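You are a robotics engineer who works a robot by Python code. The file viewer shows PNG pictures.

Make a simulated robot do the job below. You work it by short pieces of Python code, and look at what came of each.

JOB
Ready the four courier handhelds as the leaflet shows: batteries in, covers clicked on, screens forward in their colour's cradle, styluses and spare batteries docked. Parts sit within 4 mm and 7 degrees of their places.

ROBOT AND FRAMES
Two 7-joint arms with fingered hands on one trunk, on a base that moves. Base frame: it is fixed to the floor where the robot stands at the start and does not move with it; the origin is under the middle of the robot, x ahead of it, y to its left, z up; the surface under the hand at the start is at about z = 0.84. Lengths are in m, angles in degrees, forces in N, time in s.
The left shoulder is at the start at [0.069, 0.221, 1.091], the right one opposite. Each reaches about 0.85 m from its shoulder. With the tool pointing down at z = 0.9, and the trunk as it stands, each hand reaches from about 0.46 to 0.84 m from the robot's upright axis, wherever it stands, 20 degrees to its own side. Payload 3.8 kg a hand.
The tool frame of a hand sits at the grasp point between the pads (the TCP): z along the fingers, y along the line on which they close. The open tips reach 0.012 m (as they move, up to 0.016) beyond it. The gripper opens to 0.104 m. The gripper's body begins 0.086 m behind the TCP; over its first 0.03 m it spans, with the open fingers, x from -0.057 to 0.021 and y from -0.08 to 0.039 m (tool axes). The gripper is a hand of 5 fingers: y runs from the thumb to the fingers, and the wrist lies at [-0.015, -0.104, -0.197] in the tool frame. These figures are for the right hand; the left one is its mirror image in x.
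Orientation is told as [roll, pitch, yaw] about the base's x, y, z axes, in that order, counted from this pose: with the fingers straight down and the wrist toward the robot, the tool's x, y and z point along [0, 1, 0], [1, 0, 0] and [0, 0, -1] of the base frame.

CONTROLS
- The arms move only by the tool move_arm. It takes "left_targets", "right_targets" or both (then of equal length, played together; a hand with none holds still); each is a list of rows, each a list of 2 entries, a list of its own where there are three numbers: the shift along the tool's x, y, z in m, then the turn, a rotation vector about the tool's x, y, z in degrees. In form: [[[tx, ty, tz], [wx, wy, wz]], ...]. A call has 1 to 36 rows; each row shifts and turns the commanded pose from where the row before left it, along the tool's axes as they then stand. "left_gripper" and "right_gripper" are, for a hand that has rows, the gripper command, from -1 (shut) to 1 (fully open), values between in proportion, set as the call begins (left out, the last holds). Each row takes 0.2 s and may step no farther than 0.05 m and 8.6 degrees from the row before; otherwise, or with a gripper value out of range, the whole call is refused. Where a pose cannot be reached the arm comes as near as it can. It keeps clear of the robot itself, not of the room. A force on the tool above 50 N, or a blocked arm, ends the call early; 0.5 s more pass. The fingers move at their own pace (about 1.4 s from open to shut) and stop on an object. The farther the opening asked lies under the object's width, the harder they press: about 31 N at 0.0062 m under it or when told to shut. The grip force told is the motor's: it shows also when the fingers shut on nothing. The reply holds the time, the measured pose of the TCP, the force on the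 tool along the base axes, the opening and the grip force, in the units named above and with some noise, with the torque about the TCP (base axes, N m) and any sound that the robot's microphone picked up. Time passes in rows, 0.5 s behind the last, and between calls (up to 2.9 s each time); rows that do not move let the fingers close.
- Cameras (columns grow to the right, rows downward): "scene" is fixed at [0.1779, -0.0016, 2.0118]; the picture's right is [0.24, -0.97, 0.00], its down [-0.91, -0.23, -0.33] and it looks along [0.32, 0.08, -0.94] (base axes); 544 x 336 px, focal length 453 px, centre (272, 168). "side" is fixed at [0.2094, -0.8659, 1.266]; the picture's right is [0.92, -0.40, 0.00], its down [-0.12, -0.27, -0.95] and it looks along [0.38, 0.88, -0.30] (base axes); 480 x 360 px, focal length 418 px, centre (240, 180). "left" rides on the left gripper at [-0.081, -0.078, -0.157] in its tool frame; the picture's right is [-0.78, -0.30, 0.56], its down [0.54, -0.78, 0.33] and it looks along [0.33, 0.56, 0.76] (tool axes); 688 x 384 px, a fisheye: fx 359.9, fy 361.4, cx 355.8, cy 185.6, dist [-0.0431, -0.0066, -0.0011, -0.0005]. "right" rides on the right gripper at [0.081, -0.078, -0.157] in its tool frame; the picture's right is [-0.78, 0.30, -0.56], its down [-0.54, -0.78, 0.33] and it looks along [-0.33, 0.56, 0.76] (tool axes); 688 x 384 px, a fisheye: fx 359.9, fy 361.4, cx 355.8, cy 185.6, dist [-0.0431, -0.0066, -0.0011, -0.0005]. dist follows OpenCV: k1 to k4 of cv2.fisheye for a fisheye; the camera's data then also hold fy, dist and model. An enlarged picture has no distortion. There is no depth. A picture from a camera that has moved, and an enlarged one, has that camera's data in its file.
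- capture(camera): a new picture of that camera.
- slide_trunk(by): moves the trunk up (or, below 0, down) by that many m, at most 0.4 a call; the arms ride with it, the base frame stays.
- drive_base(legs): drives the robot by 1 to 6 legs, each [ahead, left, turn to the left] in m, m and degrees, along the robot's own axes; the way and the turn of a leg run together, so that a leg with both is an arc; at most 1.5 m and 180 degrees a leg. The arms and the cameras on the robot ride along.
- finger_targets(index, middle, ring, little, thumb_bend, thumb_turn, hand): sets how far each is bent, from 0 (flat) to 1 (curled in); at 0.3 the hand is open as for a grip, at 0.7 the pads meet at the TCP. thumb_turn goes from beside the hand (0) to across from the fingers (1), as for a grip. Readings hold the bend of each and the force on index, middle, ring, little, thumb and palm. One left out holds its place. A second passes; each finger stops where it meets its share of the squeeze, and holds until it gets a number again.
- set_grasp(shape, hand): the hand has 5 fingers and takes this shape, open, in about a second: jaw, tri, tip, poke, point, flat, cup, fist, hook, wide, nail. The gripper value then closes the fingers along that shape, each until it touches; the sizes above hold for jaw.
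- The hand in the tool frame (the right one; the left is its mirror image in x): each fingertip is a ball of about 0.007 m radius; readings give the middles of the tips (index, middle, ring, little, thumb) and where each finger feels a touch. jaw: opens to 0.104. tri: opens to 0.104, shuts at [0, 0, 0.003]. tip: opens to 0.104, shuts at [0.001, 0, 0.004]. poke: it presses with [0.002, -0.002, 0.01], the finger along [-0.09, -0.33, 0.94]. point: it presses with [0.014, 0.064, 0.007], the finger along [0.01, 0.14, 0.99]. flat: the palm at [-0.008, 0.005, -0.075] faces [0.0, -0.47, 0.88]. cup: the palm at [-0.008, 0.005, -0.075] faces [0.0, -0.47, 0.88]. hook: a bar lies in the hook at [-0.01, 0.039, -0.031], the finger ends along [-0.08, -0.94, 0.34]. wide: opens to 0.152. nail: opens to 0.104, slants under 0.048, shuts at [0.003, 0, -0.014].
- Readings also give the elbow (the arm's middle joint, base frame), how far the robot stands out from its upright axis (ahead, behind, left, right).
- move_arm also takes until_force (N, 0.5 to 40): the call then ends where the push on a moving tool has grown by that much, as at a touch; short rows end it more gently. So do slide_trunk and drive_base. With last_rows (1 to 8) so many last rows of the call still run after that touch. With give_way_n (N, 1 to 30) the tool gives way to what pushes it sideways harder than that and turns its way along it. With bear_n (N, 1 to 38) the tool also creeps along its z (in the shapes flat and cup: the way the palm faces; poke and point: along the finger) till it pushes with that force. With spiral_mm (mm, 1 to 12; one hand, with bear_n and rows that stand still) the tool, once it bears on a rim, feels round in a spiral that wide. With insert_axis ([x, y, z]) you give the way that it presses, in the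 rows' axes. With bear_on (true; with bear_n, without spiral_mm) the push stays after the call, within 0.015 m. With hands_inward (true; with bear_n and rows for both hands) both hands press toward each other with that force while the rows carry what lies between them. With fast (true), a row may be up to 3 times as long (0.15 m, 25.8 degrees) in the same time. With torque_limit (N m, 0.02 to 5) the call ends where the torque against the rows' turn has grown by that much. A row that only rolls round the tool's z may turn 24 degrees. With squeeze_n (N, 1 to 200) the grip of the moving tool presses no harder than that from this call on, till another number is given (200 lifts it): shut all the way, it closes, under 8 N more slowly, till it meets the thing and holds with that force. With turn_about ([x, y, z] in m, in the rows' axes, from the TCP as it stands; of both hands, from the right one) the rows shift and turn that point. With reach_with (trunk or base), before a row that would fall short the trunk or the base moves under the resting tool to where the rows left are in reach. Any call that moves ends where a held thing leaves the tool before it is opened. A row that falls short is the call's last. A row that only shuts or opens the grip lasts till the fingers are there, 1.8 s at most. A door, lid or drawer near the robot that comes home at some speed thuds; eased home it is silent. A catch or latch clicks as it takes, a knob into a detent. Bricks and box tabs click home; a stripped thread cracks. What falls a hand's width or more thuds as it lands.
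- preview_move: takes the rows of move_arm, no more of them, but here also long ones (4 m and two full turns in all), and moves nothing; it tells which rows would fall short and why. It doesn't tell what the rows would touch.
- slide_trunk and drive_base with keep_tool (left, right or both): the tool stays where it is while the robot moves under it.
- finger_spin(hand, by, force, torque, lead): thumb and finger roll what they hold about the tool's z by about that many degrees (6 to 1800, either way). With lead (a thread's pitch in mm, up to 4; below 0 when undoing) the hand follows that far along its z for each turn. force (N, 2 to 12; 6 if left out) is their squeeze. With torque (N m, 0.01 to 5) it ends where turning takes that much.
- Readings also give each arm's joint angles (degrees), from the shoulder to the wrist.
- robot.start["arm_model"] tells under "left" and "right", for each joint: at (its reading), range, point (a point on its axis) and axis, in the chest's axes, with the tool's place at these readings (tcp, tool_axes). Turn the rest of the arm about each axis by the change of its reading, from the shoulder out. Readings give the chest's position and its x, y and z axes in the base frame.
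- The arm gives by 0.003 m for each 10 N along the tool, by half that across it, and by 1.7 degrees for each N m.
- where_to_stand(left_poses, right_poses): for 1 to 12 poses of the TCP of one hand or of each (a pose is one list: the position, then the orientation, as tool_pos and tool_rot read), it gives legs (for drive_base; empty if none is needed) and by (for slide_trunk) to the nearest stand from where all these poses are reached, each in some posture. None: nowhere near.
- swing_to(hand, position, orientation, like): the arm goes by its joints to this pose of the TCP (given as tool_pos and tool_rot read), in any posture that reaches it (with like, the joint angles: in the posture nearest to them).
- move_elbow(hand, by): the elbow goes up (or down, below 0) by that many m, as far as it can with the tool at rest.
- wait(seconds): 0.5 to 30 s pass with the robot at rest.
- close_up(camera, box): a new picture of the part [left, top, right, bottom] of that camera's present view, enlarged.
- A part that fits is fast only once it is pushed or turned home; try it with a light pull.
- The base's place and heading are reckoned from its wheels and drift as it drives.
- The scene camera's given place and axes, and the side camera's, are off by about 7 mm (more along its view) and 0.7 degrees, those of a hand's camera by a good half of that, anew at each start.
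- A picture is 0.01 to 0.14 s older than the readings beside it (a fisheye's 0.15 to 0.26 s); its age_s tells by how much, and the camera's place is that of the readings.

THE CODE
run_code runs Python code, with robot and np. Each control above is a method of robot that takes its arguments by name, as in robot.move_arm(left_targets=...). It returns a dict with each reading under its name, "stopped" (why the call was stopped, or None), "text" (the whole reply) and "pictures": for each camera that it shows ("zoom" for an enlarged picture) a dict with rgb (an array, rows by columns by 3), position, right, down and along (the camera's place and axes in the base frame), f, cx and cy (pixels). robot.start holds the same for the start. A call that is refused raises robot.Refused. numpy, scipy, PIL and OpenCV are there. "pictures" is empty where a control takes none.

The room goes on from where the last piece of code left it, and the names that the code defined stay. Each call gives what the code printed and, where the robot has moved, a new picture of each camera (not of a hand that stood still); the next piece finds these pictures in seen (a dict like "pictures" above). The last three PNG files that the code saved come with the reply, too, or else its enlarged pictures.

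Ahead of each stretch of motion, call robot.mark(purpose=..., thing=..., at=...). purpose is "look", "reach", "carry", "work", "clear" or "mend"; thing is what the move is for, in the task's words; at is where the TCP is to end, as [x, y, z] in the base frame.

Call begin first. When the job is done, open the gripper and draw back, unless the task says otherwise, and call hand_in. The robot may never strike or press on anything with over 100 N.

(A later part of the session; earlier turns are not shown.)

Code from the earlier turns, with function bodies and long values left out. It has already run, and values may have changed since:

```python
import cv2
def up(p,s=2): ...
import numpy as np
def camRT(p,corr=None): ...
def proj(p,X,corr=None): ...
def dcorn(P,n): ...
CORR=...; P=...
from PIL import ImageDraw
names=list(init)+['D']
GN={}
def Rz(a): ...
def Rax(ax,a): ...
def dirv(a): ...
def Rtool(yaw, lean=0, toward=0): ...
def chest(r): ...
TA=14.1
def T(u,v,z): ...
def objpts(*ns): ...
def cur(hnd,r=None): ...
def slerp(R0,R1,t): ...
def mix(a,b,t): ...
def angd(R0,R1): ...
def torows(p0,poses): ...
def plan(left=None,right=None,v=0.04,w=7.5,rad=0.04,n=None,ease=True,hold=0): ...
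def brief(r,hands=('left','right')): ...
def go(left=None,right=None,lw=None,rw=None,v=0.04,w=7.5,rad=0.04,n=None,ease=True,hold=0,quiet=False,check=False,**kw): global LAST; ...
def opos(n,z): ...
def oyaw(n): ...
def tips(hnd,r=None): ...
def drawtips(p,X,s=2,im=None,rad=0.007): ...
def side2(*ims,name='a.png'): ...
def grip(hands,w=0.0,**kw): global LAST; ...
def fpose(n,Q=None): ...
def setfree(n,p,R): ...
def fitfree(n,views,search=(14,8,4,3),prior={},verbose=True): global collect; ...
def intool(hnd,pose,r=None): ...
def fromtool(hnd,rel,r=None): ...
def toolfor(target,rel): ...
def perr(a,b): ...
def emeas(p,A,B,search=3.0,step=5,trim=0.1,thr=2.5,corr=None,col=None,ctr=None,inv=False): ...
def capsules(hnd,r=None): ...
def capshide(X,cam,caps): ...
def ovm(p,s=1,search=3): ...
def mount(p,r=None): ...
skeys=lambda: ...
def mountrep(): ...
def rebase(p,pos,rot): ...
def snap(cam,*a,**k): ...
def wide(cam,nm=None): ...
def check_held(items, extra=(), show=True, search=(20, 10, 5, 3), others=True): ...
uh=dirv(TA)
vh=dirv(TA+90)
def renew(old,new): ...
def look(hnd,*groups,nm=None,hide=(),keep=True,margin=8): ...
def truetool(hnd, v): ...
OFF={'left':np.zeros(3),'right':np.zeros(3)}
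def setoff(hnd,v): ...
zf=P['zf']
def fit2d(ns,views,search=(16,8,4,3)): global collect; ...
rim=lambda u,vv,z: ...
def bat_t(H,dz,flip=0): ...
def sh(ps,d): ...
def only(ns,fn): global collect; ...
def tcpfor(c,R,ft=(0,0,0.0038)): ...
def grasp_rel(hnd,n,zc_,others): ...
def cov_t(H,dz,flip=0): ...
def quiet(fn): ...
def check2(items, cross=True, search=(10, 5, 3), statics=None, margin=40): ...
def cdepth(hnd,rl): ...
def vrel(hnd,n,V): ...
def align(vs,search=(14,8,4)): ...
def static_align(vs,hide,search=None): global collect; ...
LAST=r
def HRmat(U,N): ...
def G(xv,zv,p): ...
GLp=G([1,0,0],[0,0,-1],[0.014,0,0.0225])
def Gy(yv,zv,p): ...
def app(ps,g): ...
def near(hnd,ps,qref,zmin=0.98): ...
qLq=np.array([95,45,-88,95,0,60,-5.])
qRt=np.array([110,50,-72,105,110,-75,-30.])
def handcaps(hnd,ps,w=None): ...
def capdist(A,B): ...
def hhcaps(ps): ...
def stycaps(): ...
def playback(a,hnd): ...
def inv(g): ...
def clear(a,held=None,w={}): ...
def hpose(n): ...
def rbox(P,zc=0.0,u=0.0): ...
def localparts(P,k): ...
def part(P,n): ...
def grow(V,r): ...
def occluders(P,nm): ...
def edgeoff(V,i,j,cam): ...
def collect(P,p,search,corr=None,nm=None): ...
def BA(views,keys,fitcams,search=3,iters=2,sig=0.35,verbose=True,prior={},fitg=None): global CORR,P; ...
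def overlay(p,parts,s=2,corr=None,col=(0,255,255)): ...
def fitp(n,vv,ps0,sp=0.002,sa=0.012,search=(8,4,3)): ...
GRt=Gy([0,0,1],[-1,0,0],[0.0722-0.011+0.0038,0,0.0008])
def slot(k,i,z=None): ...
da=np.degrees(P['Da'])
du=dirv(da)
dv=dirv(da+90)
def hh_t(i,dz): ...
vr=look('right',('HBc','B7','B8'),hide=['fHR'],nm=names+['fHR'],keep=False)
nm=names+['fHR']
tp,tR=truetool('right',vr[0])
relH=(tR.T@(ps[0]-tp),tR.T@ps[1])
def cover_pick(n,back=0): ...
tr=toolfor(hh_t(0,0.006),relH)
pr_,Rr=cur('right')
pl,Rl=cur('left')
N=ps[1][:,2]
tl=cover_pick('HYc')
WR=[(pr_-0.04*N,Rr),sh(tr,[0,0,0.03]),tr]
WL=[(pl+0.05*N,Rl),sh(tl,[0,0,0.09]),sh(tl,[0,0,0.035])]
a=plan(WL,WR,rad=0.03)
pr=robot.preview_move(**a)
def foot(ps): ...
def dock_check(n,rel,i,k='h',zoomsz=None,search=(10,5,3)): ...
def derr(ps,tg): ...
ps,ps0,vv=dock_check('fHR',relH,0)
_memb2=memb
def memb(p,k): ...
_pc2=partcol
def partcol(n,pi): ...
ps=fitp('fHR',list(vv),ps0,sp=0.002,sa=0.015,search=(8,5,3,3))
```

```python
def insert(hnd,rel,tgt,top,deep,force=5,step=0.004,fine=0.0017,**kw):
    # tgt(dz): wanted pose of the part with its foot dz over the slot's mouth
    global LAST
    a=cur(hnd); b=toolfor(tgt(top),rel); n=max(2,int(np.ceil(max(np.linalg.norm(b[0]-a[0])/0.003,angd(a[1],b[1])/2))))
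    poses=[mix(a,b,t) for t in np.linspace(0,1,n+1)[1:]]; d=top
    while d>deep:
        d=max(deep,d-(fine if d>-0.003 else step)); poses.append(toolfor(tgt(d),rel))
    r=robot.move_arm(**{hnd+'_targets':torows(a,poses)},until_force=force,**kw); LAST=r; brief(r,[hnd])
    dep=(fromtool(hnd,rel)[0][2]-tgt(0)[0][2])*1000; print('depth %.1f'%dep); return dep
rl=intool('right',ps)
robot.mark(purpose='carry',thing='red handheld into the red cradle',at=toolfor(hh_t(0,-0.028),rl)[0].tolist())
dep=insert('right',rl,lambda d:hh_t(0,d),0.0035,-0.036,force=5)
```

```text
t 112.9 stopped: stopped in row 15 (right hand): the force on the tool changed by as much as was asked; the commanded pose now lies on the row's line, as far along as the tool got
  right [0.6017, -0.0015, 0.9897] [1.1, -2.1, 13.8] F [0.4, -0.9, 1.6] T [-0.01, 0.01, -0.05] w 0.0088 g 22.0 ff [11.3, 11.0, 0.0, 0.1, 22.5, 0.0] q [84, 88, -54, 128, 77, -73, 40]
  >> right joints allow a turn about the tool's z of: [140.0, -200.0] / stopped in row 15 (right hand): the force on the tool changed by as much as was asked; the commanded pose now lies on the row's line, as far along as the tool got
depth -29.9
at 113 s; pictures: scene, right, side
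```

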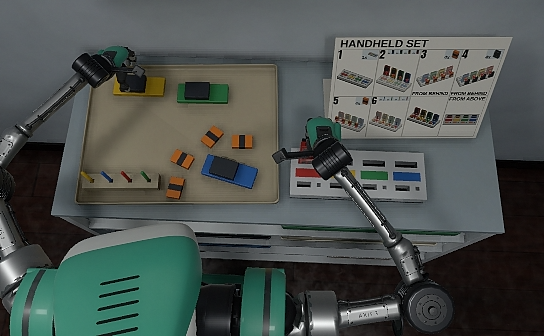

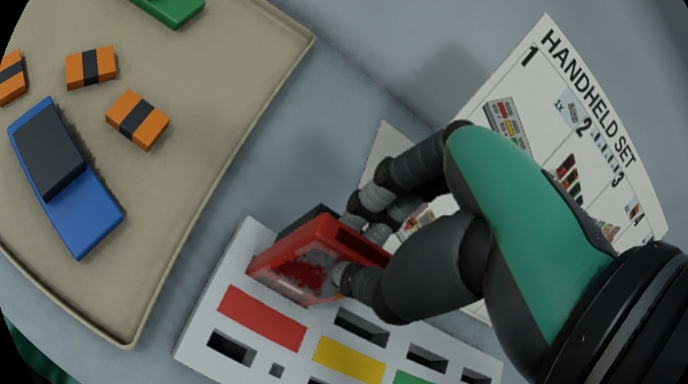

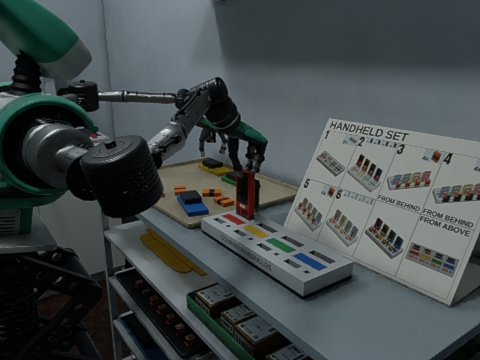

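```python
p,R=cur('right')
robot.mark(purpose='work',thing='red handheld, pressed home in its cradle',at=p.tolist())
r=go(right=[(p-[0,0,0.004],R)],v=0.002,ease=False,hold=1); print((cur('right')[0]-p)*1000)
vl=look('left',('HYc',),('HGc',)); setoff('left',vl[0])
tl=sh(cover_pick('HYc'),-OFF['left'])
robot.mark(purpose='reach',thing='yellow handheld',at=tl[0].tolist())
r=go(left=[sh(tl,[0,0,0.018]),tl],right=[sh(cur('right'),[0,0,0.004]),sh(cur('right'),[0,0,0.005])],rw=0.036,v=0.01,rad=0.004)
```

```text
t 113.6 stopped: None
  right [0.6017, -0.0013, 0.9892] [1.0, -2.2, 13.7] F [0.4, -1.1, 8.5] T [-0.05, 0.0, -0.05] w 0.0087 g 22.1 ff [11.8, 11.4, 0.1, 0.0, 23.6, 0.1] q [83, 88, -54, 128, 76, -73, 40]
  >> right joints allow a turn about the tool's z of: [140.0, -200.0]
[ 0.   0.2 -0.5]
it 3 n 455 median px 0.286 inl 0.84
('left', 113.6) [ 0.1921 -1.9569  0.5888] [-0.2453 -0.1842 -0.0556]
left offset mm [1.3 0.1 0.3] deg [0.17 0.11 0.24]
t 116.8 stopped: None
  left [0.7179, 0.5377, 0.8748] [0.0, -0.1, 11.6] F [-0.1, -0.2, 0.0] T [-0.04, 0.0, -0.03] w 0.0643 g 0.1 ff [0.0, 0.0, 0.0, 0.0, 0.0, 0.0] q [106, 40, -100, 77, 69, -55, 46]
  right [0.6014, -0.0017, 0.9893] [1.0, -2.2, 13.7] F [0.5, 0.1, 0.8] T [-0.01, -0.02, 0.02] w 0.0352 g 0.1 ff [0.0, 0.0, 0.0, 0.0, 0.0, 0.0] q [83, 88, -54, 128, 76, -73, 40]
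  >> left joints allow a turn about the tool's z of: [70.0, -80.0] / right joints allow a turn about the tool's z of: [140.0, -200.0]
at 117 s; pictures: scene, right, left, side, 482_zoom.png, 484_zoom.png
```

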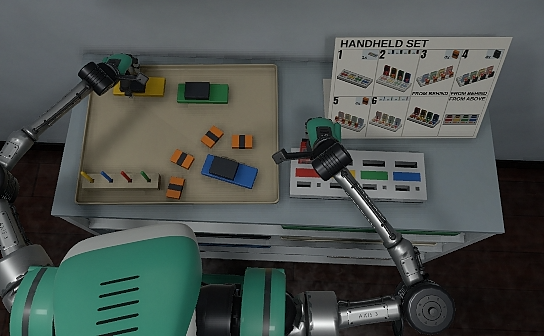

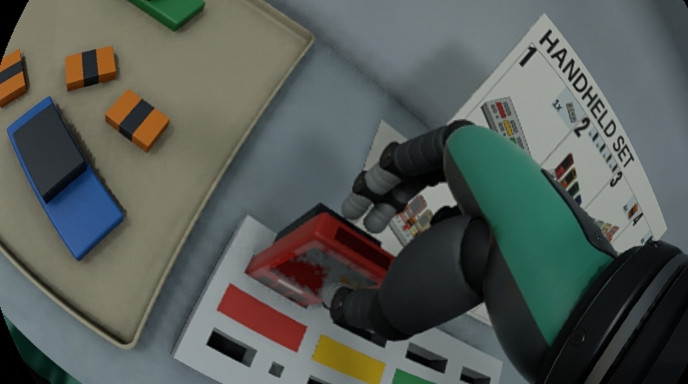

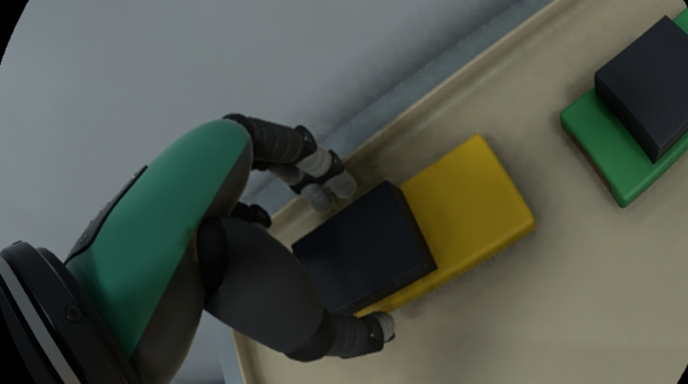

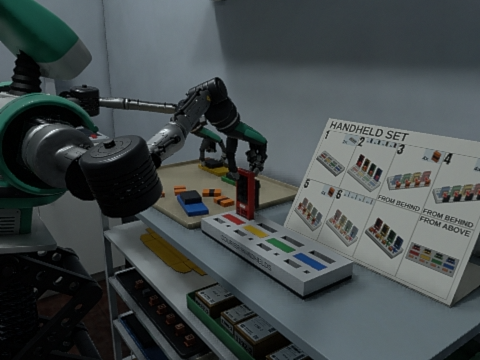

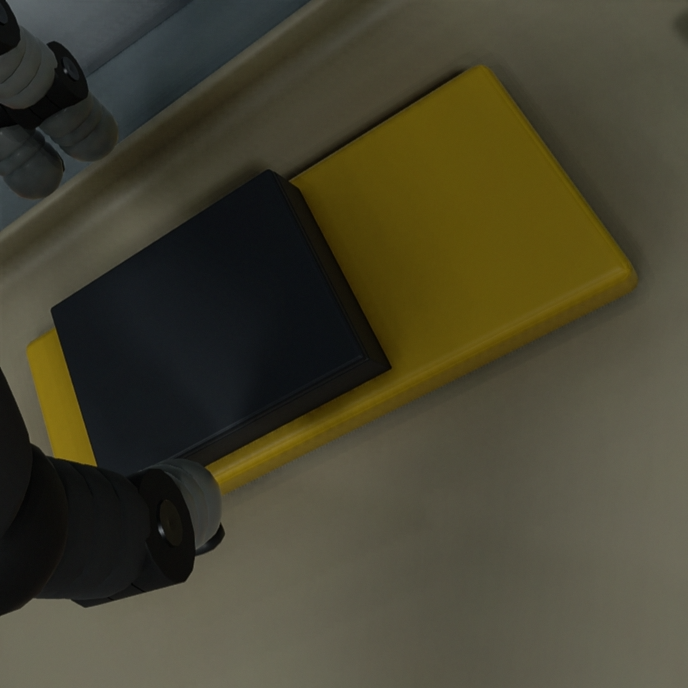

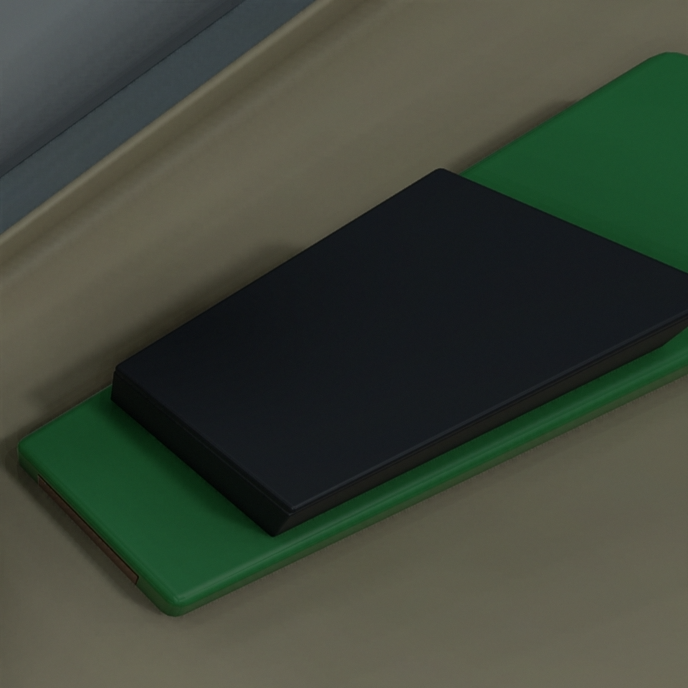

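```python
setfree('fHR',*hh_t(0,-0.030)); names.append('fHR')
r=grip(['left'],0,squeeze_n=20)
vl=look('left',('HYc',),('HGc',),hide=['HYc'],keep=False); setoff('left',vl[0]); renew('HYc','HYcg'); vl[0]['names']=list(names); fit2d(['HYcg'],vl[:1],search=(10,5,3))
tp,tR=truetool('left',vl[0]); ps=hpose('HYcg'); relY=(tR.T@(ps[0]-tp),tR.T@ps[1]); print(relY[0],perr(relY,inv(GLp))); names.remove('HYcg')
ch=chest(LAST)
def HOp(az,tilt,u_,v_,z_): return T(u_,v_,z_),Rz(TA)@Rax(np.cross([0,0,1],dirv(180)),tilt)@HRmat([0,0,1],dirv(az))
def wallgap(poses,hnd,rel):
    m=9
    for ps in poses:
        C=handcaps(hnd,ps)+(hhcaps(app(ps,rel)) if rel else []); m=min(m,min(0.905-max(a@dirv(11.7),b@dirv(11.7))+0.018-rr for a,b,rr in C))
    return m
p0,R0_=cur('left')
for az,tilt,u_,v_,z_ in[(90,0,0.58,0.1,1.0),(100,12,0.58,0.12,1.0),(100,30,0.62,0.1,1.0),(90,45,0.68,0.12,1.0),(90,55,0.70,0.12,1.0)]:
    HO=HOp(az,tilt,u_,v_,z_); tl=toolfor(HO,relY); print(az,tilt,'angle',angd(R0_,tl[1]))
    for mid in(None,Rz(TA)@HRmat([0,0,1],dirv(170))):
        WL=[(p0+[0,0,0.06],R0_),(p0+[0,0,0.11]-0.08*uh-0.03*vh,slerp(R0_,tl[1],0.1))]+([toolfor((T(0.70,0.2,1.0),mid),relY)] if mid is not None else [])+[tl]
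        a=plan(WL,None); 
        if len(a['left_targets'])>36: continue
        print('  mid',mid is not None,len(a['left_targets']),'wall %.3f'%wallgap(playback(a,'left'),'left',relY),robot.preview_move(**a)['text'].split('\n')[0][:200])
```

```text
t 118.5 stopped: None
  left [0.718, 0.5378, 0.8747] [0.0, -0.2, 11.6] F [0.8, -0.8, 0.1] T [0.0, 0.03, 0.03] w 0.0402 g 19.7 ff [9.6, 9.8, 0.0, 0.0, 19.1, 0.0] q [106, 40, -100, 77, 69, -55, 46]
  >> left joints allow a turn about the tool's z of: [70.0, -80.0]
it 3 n 228 median px 0.106 inl 0.94
('left', 118.5) [ 0.984  -0.3586  0.7343] [ 0.1643  0.1722 -0.0765]
left offset mm [ 1.  -1.2 -1.2] deg [-0.21 -0.1  -0.09]
it 2 n 90 median px 0.181 inl 0.82
HYcg uv [0.8277 0.345 ] psi 87.58
[-0.0142 -0.0004  0.0199] (array([-0.2118, -0.3834, -2.6452]), array([ 0.2601,  0.2254, -0.1731]))
90 0 angle 178.39404577581192
  mid False 27 wall 0.057 every row is in reach
  mid True 30 wall 0.057 every row is in reach
100 12 angle 179.80762724010776
  mid False 27 wall 0.057 every row is in reach
  mid True 29 wall 0.057 every row is in reach
100 30 angle 167.4695515461156
  mid False 26 wall 0.057 every row is in reach
  mid True 33 wall 0.057 every row is in reach
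90 45 angle 150.20863997242893
  mid False 24 wall 0.052 every row is in reach
  mid True 35 wall 0.057 every row is in reach
90 55 angle 143.47607465974485
  mid False 23 wall 0.054 every row is in reach
  mid True 35 wall 0.057 every row is in reach
at 118 s; pictures: scene, left, side, 490_zoom.png, 492_zoom.png
```

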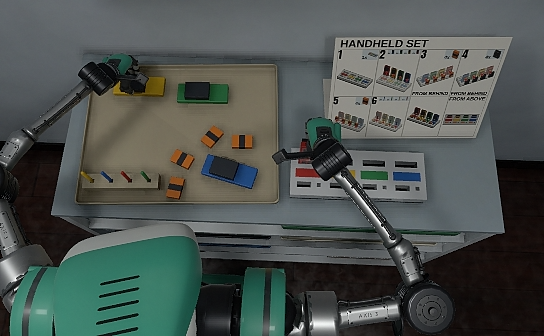

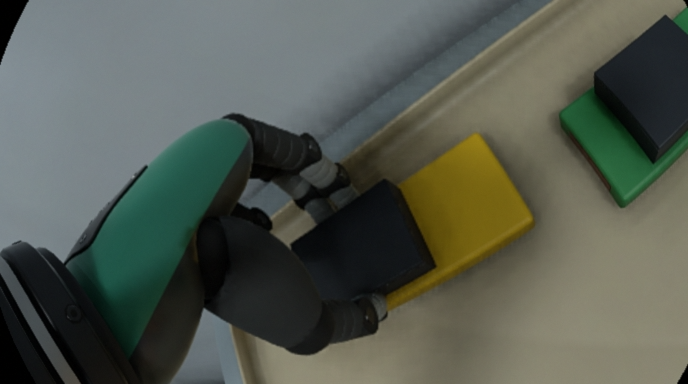

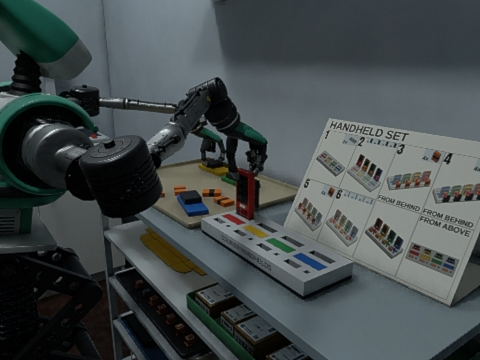

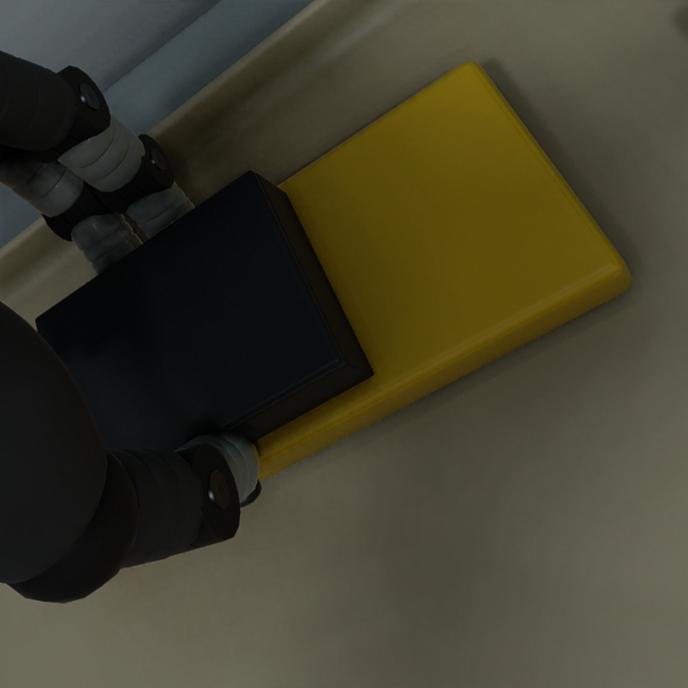

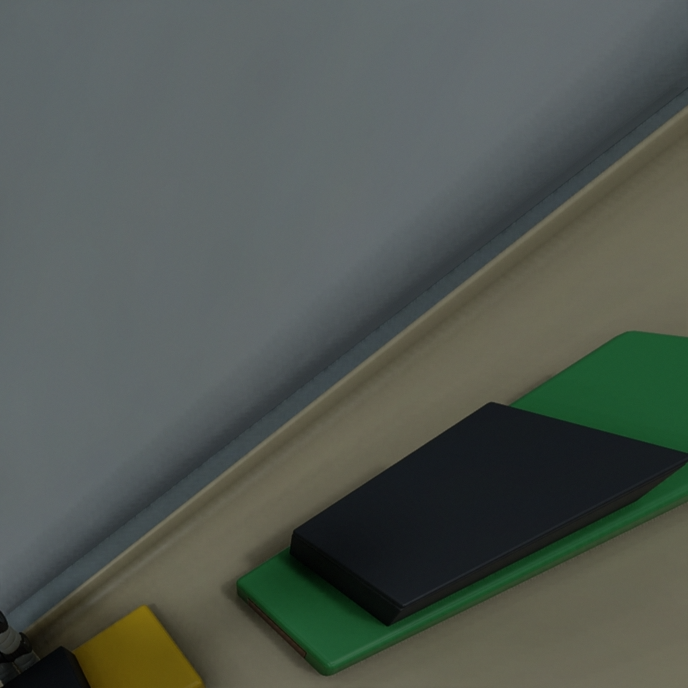

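```python
def to_handover(rel,HO,pull=(-0.08,-0.03),run=True,label=''):
    p0,R0_=cur('left'); pr_,Rr=cur('right'); tl=toolfor(HO,rel); tr=app(HO,GRt); pre=(tr[0]+0.05*HO[1][:,0],tr[1])
    WL=[(p0+[0,0,0.06],R0_),(p0+[0,0,0.12]+pull[0]*uh+pull[1]*vh,slerp(R0_,tl[1],0.1)),tl]
    WR=[(pr_+[0,0,0.07],Rr),(pre[0]+[0,0,0.02]-0.08*vh,slerp(Rr,pre[1],0.7)),pre]
    a=plan(WL,WR,rad=0.03,hold=2); clear(a,('left',rel)); L=playback(a,'left')
    print('wall %.3f'%wallgap(L,'left',rel),'wrist z',[round(float((p+R@[0.015,-0.104,-0.197])[2]),2) for p,R in L][::2])
    t=robot.preview_move(**a)['text']; print(t.split('\n')[0]); assert 'every row' in t
    if run:
        robot.mark(purpose='carry',thing='%s handheld, upright to the right hand'%label,at=tl[0].tolist()); return go(WL,WR,rad=0.03,hold=2)
HO=HOp(98,25,0.62,0.09,1.0)
print(near('left',toolfor(HO,relY),qLq),near('right',app(HO,GRt),qRt))
to_handover(relY,HO,run=False)
```

```text
(np.float64(49.145720034762576), np.float64(30.58394762079954), array([ 99.0989,  42.0254, -91.5449,  90.0212, -13.8688,  65.8543, -20.3753])) (np.float64(30.939429280537183), np.float64(22.978325613408053), array([109.2981,  50.9793, -71.0402, 113.0606, 107.1745, -70.0961, -43.4223]))
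rows 28 hands [368, 366, 358, 342, 324, 318, 305, 297, 292, 281, 267, 255, 245, 234, 218, 202, 181, 159, 138, 118, 97, 76, 57, 42, 34, 34, 34, 34, 34] 
 styluses min 74 lowest [0.846, 0.865, 0.904, 0.928, 0.948, 0.956, 0.959, 0.96, 0.961, 0.961, 0.959, 0.957, 0.954, 0.951, 0.948, 0.945, 0.942, 0.939, 0.937, 0.934, 0.932, 0.929, 0.928, 0.926, 0.925, 0.925, 0.925, 0.925, 0.925]
wall 0.057 wrist z [1.07, 1.13, 1.19, 1.22, 1.22, 1.22, 1.21, 1.19, 1.17, 1.15, 1.12, 1.09, 1.07, 1.06, 1.06]
every row is in reach
at 118 s; pictures: scene, side
```

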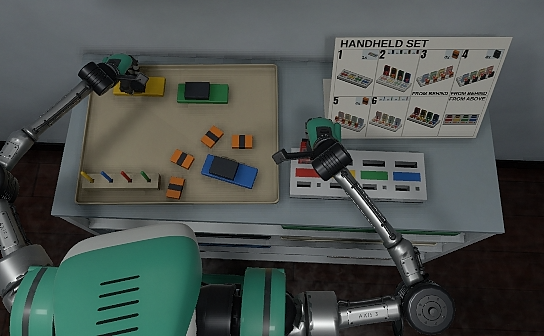

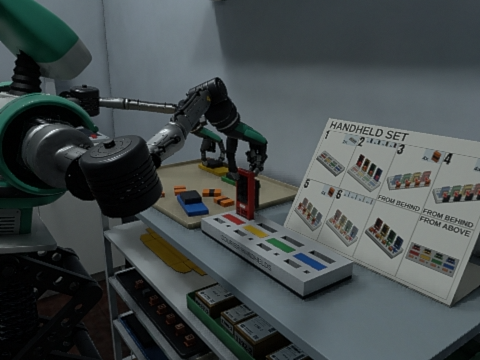

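```python
r=quiet(lambda:to_handover(relY,HO,label='yellow')); brief(r)
def handover_measure(n,rel):
    nm=names+[n]; setfree(n,*fromtool('left',rel))
    vr=look('right',('B7','B8'),hide=[n],nm=nm,keep=False); setoff('right',vr[0])
    vv=[snap('left',objpts(n),nm=nm,margin=15),snap('right',objpts(n),nm=nm,margin=15),snap('scene',objpts(n),nm=nm,minsz=56)]; vv[0]['sig']=4
    ps=fitp(n,vv[1:],fromtool('left',rel),sp=0.003,sa=0.012,search=(20,10,5,3)); print(perr(ps,fromtool('left',rel)))
    side2(ovm(vv[0]),ovm(vv[1])); ovm(vv[2]).save('b.png'); return ps
ps=handover_measure('fHY',relY)
```

```text
t 124.2 stopped: None
  left [0.5675, 0.2543, 1.0131] [92.9, 24.6, -157.3] F [0.6, 0.3, -2.9] T [0.06, 0.07, -0.01] w 0.0369 g 20.3 ff [7.2, 12.8, 0.0, 0.0, 18.1, 0.0] q [91, 42, -80, 90, 157, -67, 166]
  right [0.5312, 0.2274, 1.1045] [-24.3, 3.3, 111.4] F [-0.3, -0.3, 0.6] T [0.01, 0.0, 0.01] w 0.0352 g 0.0 ff [0.1, 0.0, 0.0, 0.0, 0.1, 0.0] q [97, 43, -48, 113, 102, -87, -37]
  >> left joints allow a turn about the tool's z of: [180.0, -10.0] / right joints allow a turn about the tool's z of: [200.0, -140.0]
it 3 n 533 median px 0.256 inl 0.78
('right', 124.2) [-1.3484  1.8375  0.057 ] [ 0.0787  0.123  -0.1435]
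right offset mm [ 1.1 -1.1 -0.8] deg [ 0.08 -0.12  0.14]
it 3 n 8 median px 0.802 inl 0.50
(array([ 1.5503, -2.0205,  0.4187]), array([-0.2785, -1.3347, -0.1607]))
at 124 s; pictures: scene, right, left, side, a.png, b.png
```

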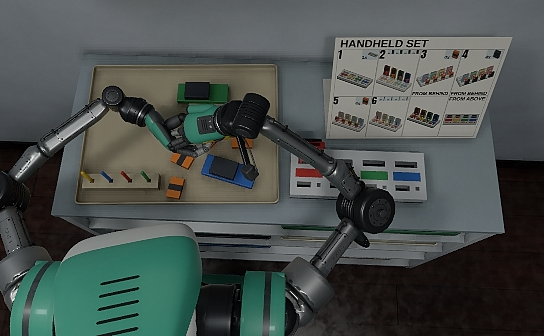

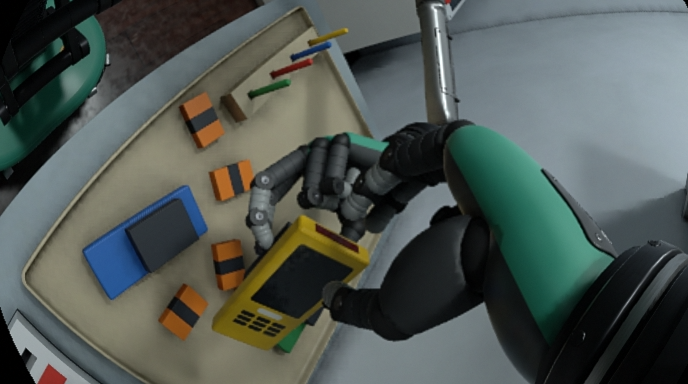

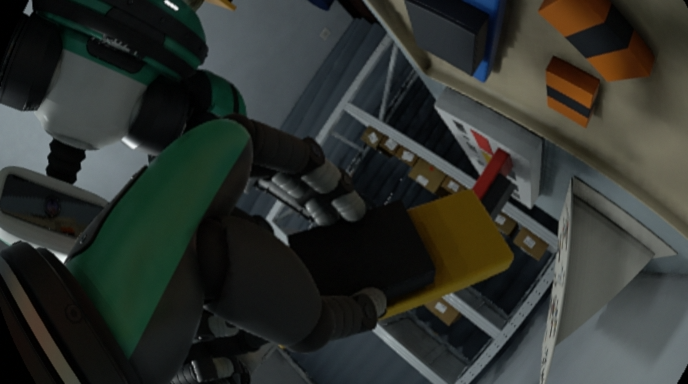

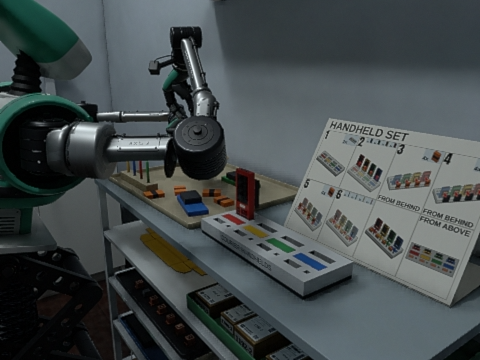

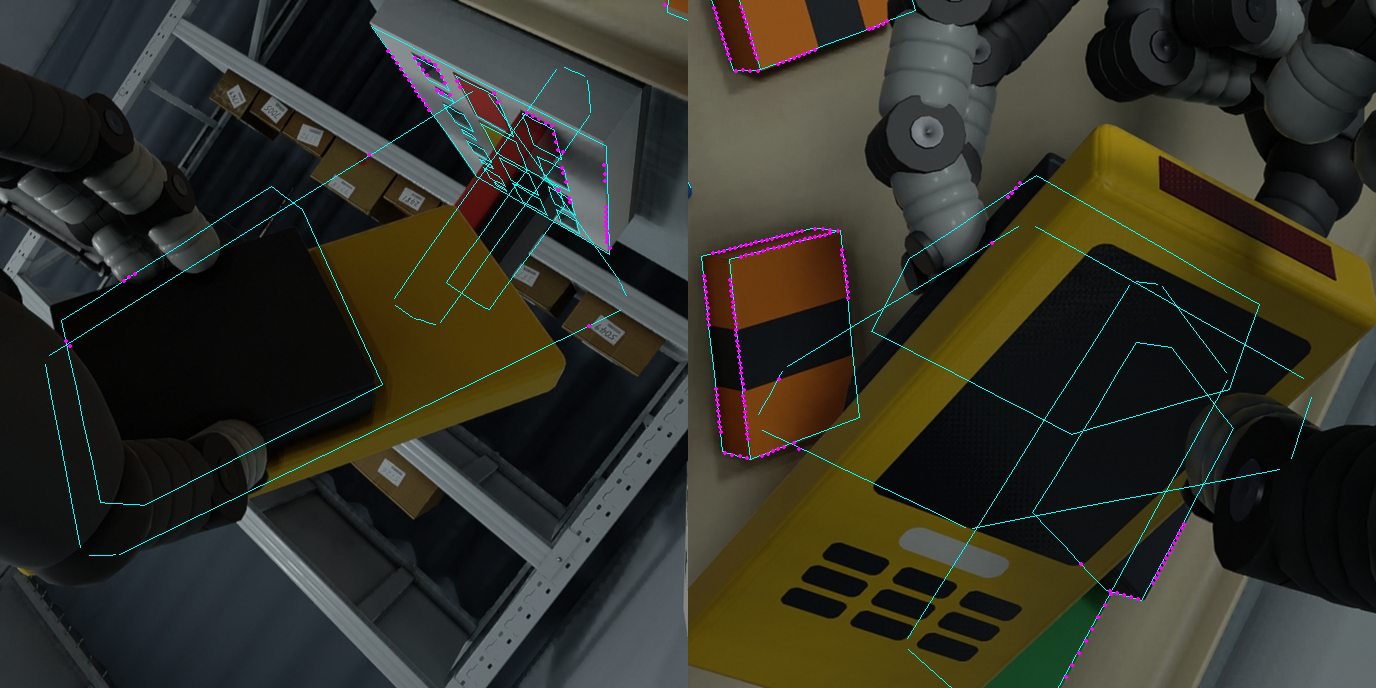

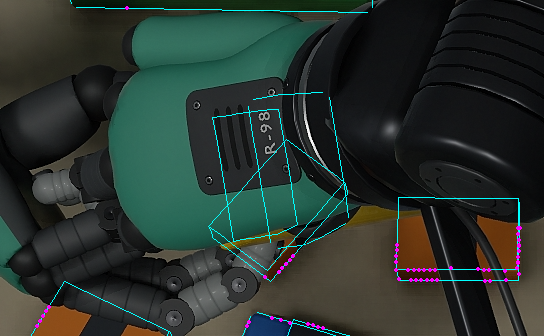

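```python
print(LAST['left_fingertips'],LAST.get('left_touch'))
n='fHY'; nm=names+[n]
wl=wide('left',nm); wr=wide('right',nm); quiet(lambda:static_align([wl],[n])); setoff('left',wl)
def score(n,views,search=3):
    s=0
    for p in views:
        c=CORR if p.get('grp') not in GN else {p['cam']:CORR[p['cam']]+GN[p['grp']]}
        s+=sum(len(m[4]) for m in collect(P,p,search,c,nm=[n]))
    return s
def pivot(hnd,rel,th,piv=(0,0,0.004)):
    Rp=Rax([0,1,0],th); piv=np.array(piv); return piv+Rp@(rel[0]-piv),Rp@rel[1]
res_=[]
for th in range(-40,41,4):
    setfree(n,*fromtool('left',pivot('left',relY,th))); res_.append((score(n,[wl,wr],6),th))
print(res_); th=max(res_)[1]
ps0=fromtool('left',pivot('left',relY,th)); ps=fitp(n,[wl,wr],ps0,sp=0.006,sa=0.08,search=(10,6,4,3))
vv=[snap('left',objpts(n),nm=nm,margin=15),snap('right',objpts(n),nm=nm,margin=15),snap('scene',objpts(n),nm=nm,minsz=56)]
ps=fitp(n,vv[:2],ps,sp=0.003,sa=0.03,search=(10,5,3)); rl=intool('left',ps); print(rl[0],perr(rl,relY))
side2(ovm(vv[0]),ovm(vv[1])); side2(ovm(wl),ovm(wr),name='b.png')
```

```text
[[-0.0089, 0.0242, 0.0036], [0.0081, 0.029, 0.004], [0.0247, -0.0053, -0.0656], [0.0368, -0.0062, -0.0706], [0.0002, -0.0278, 0.0027]] [[-0.0057, 0.0252, 0.0111], [0.0081, 0.0249, 0.0035], None, None, [-0.0001, -0.0238, 0.0029]]
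left offset mm [ 1.6 -1.6  1.4] deg [ 0.01 -0.18  0.16]
[(22, -40), (26, -36), (21, -32), (16, -28), (17, -24), (19, -20), (30, -16), (32, -12), (34, -8), (36, -4), (34, 0), (41, 4), (38, 8), (46, 12), (48, 16), (52, 20), (50, 24), (42, 28), (46, 32), (72, 36), (75, 40)]
it 3 n 130 median px 0.265 inl 0.85
it 2 n 242 median px 0.367 inl 0.82
[ 0.0007 -0.0033  0.0345] (array([14.9596, -2.9149, 14.6075]), array([ 6.2438, 30.966 , -1.5882]))
at 124 s; pictures: a.png, b.png
```

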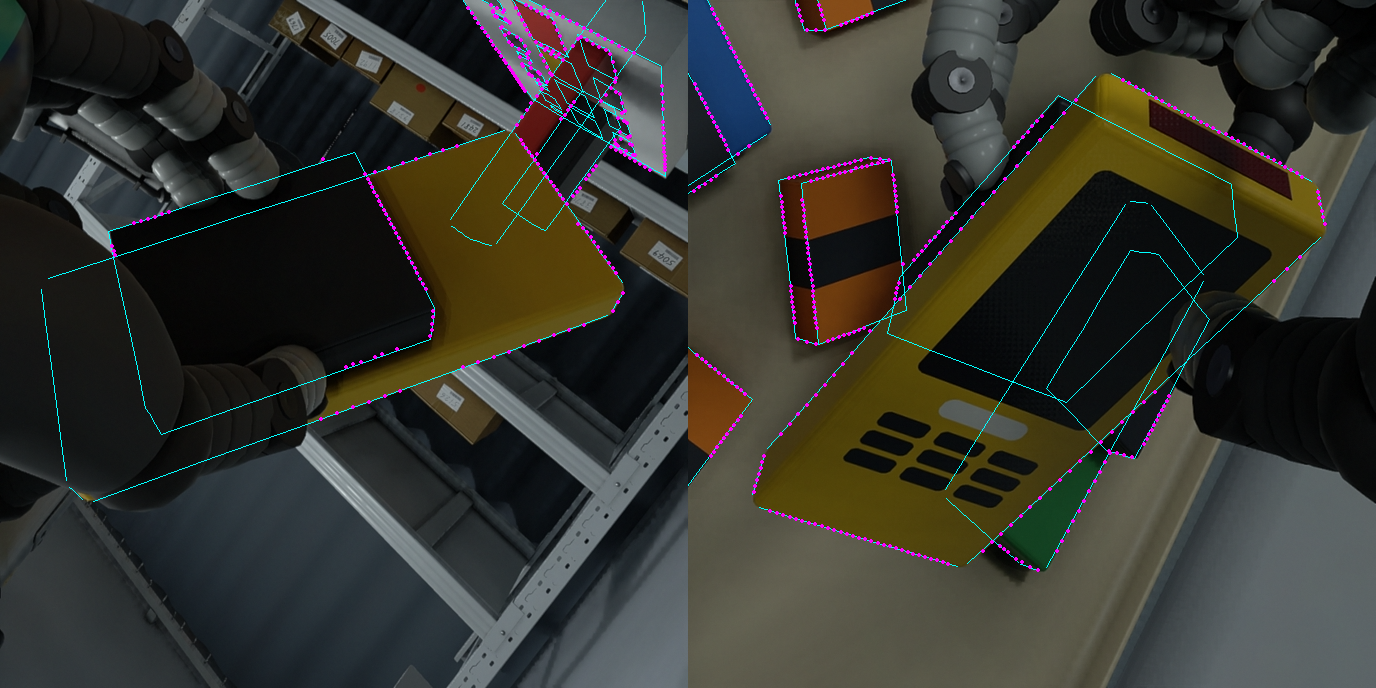

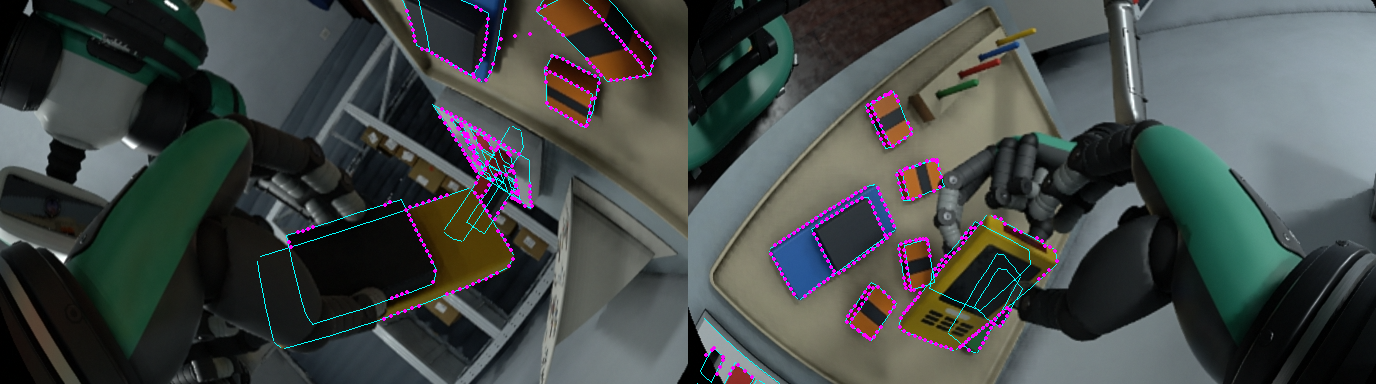

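```python
psY=ps
def curled(hnd,ps):
    sx=1 if hnd=='right' else -1; f=lambda x,y,z:ps[0]+ps[1]@np.array([sx*x,y,z]); C=[]
    for x,zz in((-0.026,-0.041),(-0.040,-0.050)):
        C+=[(f(x-0.002,0.022,-0.088),f(x,0.022,zz),0.011),(f(x,0.022,zz),f(x+0.001,-0.004,zz-0.002),0.0105),(f(x+0.001,-0.004,zz-0.002),f(x+0.002,-0.006,zz-0.022),0.008)]
    return C
def fullcaps(hnd,ps,w=None):
    C=handcaps(hnd,ps,w); return C[:12]+C[13:]+curled(hnd,ps)
def drawcaps(p,C,im,s=1):
    for a,b,rr in C:
        for x in(a,b): drawtips(p,[x],s,im,rad=rr)
    return im
tlp=truetool('left',wl); v=snap('right',np.array([c[1] for c in fullcaps('left',tlp)[:6]+curled('left',tlp)]),margin=25)
vq=dict(v); Rc,t=camRT(v,{'right':CORR['right']+GN[v['grp']]}); Rn,tn=camRT(v); 
im=up(v,2); d=ImageDraw.Draw(im)
for a,b,rr in curled('left',tlp):
    for x in(a,b):
        uv=proj(v,x,{'right':CORR['right']+GN[v['grp']]})[0]*2; pr_=rr*v['f']/((x-t)@Rc[:,2])*2; d.ellipse([uv[0]-pr_,uv[1]-pr_,uv[0]+pr_,uv[1]+pr_],outline=(255,255,0))
im.save('a.png')
A=fullcaps('left',tlp)
def GRr(rho,wsh,back=0,dep=0.0100):
    R=Rax([0,1,0],back)@Rax([0,0,1],-rho)@GRt[1]; return np.array([0.0722-dep,wsh,0.0008])-R@[0,0,0.0038],R
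for rho in(0,15,30,40):
  for wsh in(0,-0.008):
    for back in(0,6):
        g=GRr(rho,wsh,back); tr=app(psY,g); m,_,q=near('right',tr,np.array(LAST['right_joint angles']))
        print(rho,wsh,back,'zdir(h)',g[1][:,2].round(2),'clear open %.1f shut %.1f'%(capdist(A,fullcaps('right',tr,0.027))*1000,capdist(A,fullcaps('right',tr,0.009))*1000),round(m),None if q is None else np.round(q).astype(int))
print('now',capdist(A,fullcaps('right',cur('right'))),intool('right',psY)[0], (psY[1].T@(tips('right')[[0,1,4]]-psY[0]).T).T)
```

```text
0 0 0 zdir(h) [-1.  0.  0.] clear open -5.2 shut 1.7 29 [132  30 -91 105 101 -86 -31]
0 0 6 zdir(h) [-0.99  0.    0.1 ] clear open -1.9 shut 4.3 30 [126  33 -85 106 101 -85 -33]
0 -0.008 0 zdir(h) [-1.  0.  0.] clear open -4.8 shut 2.0 29 [132  31 -91 107 101 -86 -30]
0 -0.008 6 zdir(h) [-0.99  0.    0.1 ] clear open -1.5 shut 4.6 30 [126  34 -84 108 101 -85 -32]
15 0 0 zdir(h) [-0.97  0.26  0.  ] clear open -5.3 shut 1.3 26 [118  34 -77 117  83 -89 -33]
15 0 6 zdir(h) [-0.96  0.26  0.1 ] clear open -2.5 shut 4.1 26 [111  37 -69 118  83 -89 -35]
15 -0.008 0 zdir(h) [-0.97  0.26  0.  ] clear open -5.3 shut 1.5 25 [118  35 -76 119  83 -90 -32]
15 -0.008 6 zdir(h) [-0.96  0.26  0.1 ] clear open -2.6 shut 3.9 24 [111  38 -69 120  83 -89 -34]
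30 0 0 zdir(h) [-0.87  0.5   0.  ] clear open -6.2 shut 0.2 15 [111  40 -72 129  70 -86 -37]
30 0 6 zdir(h) [-0.86  0.5   0.09] clear open -4.1 shut 2.6 14 [103  42 -64 130  70 -85 -40]
30 -0.008 0 zdir(h) [-0.87  0.5   0.  ] clear open -4.3 shut 2.1 14 [110  40 -71 130  70 -87 -36]
30 -0.008 6 zdir(h) [-0.86  0.5   0.09] clear open -2.8 shut 3.8 13 [102  42 -63 131  70 -85 -39]
40 0 0 zdir(h) [-0.77  0.64  0.  ] clear open -6.0 shut 0.3 8 [ 99  42 -64 136  58 -86 -44]
40 0 6 zdir(h) [-0.76  0.64  0.08] clear open -4.5 shut 2.0 8 [ 95  45 -60 136  60 -81 -45]
40 -0.008 0 zdir(h) [-0.77  0.64  0.  ] clear open -4.5 shut 1.9 7 [ 98  42 -63 137  58 -87 -43]
40 -0.008 6 zdir(h) [-0.76  0.64  0.08] clear open -2.4 shut 4.2 6 [ 99  48 -64 138  62 -79 -42]
now 0.048647576743224195 [-0.0057 -0.0174  0.1001] [[ 0.1046 -0.0142 -0.0111]
 [ 0.1043  0.0008 -0.0125]
 [ 0.0789 -0.0118 -0.0552]]
at 124 s; pictures: a.png
```

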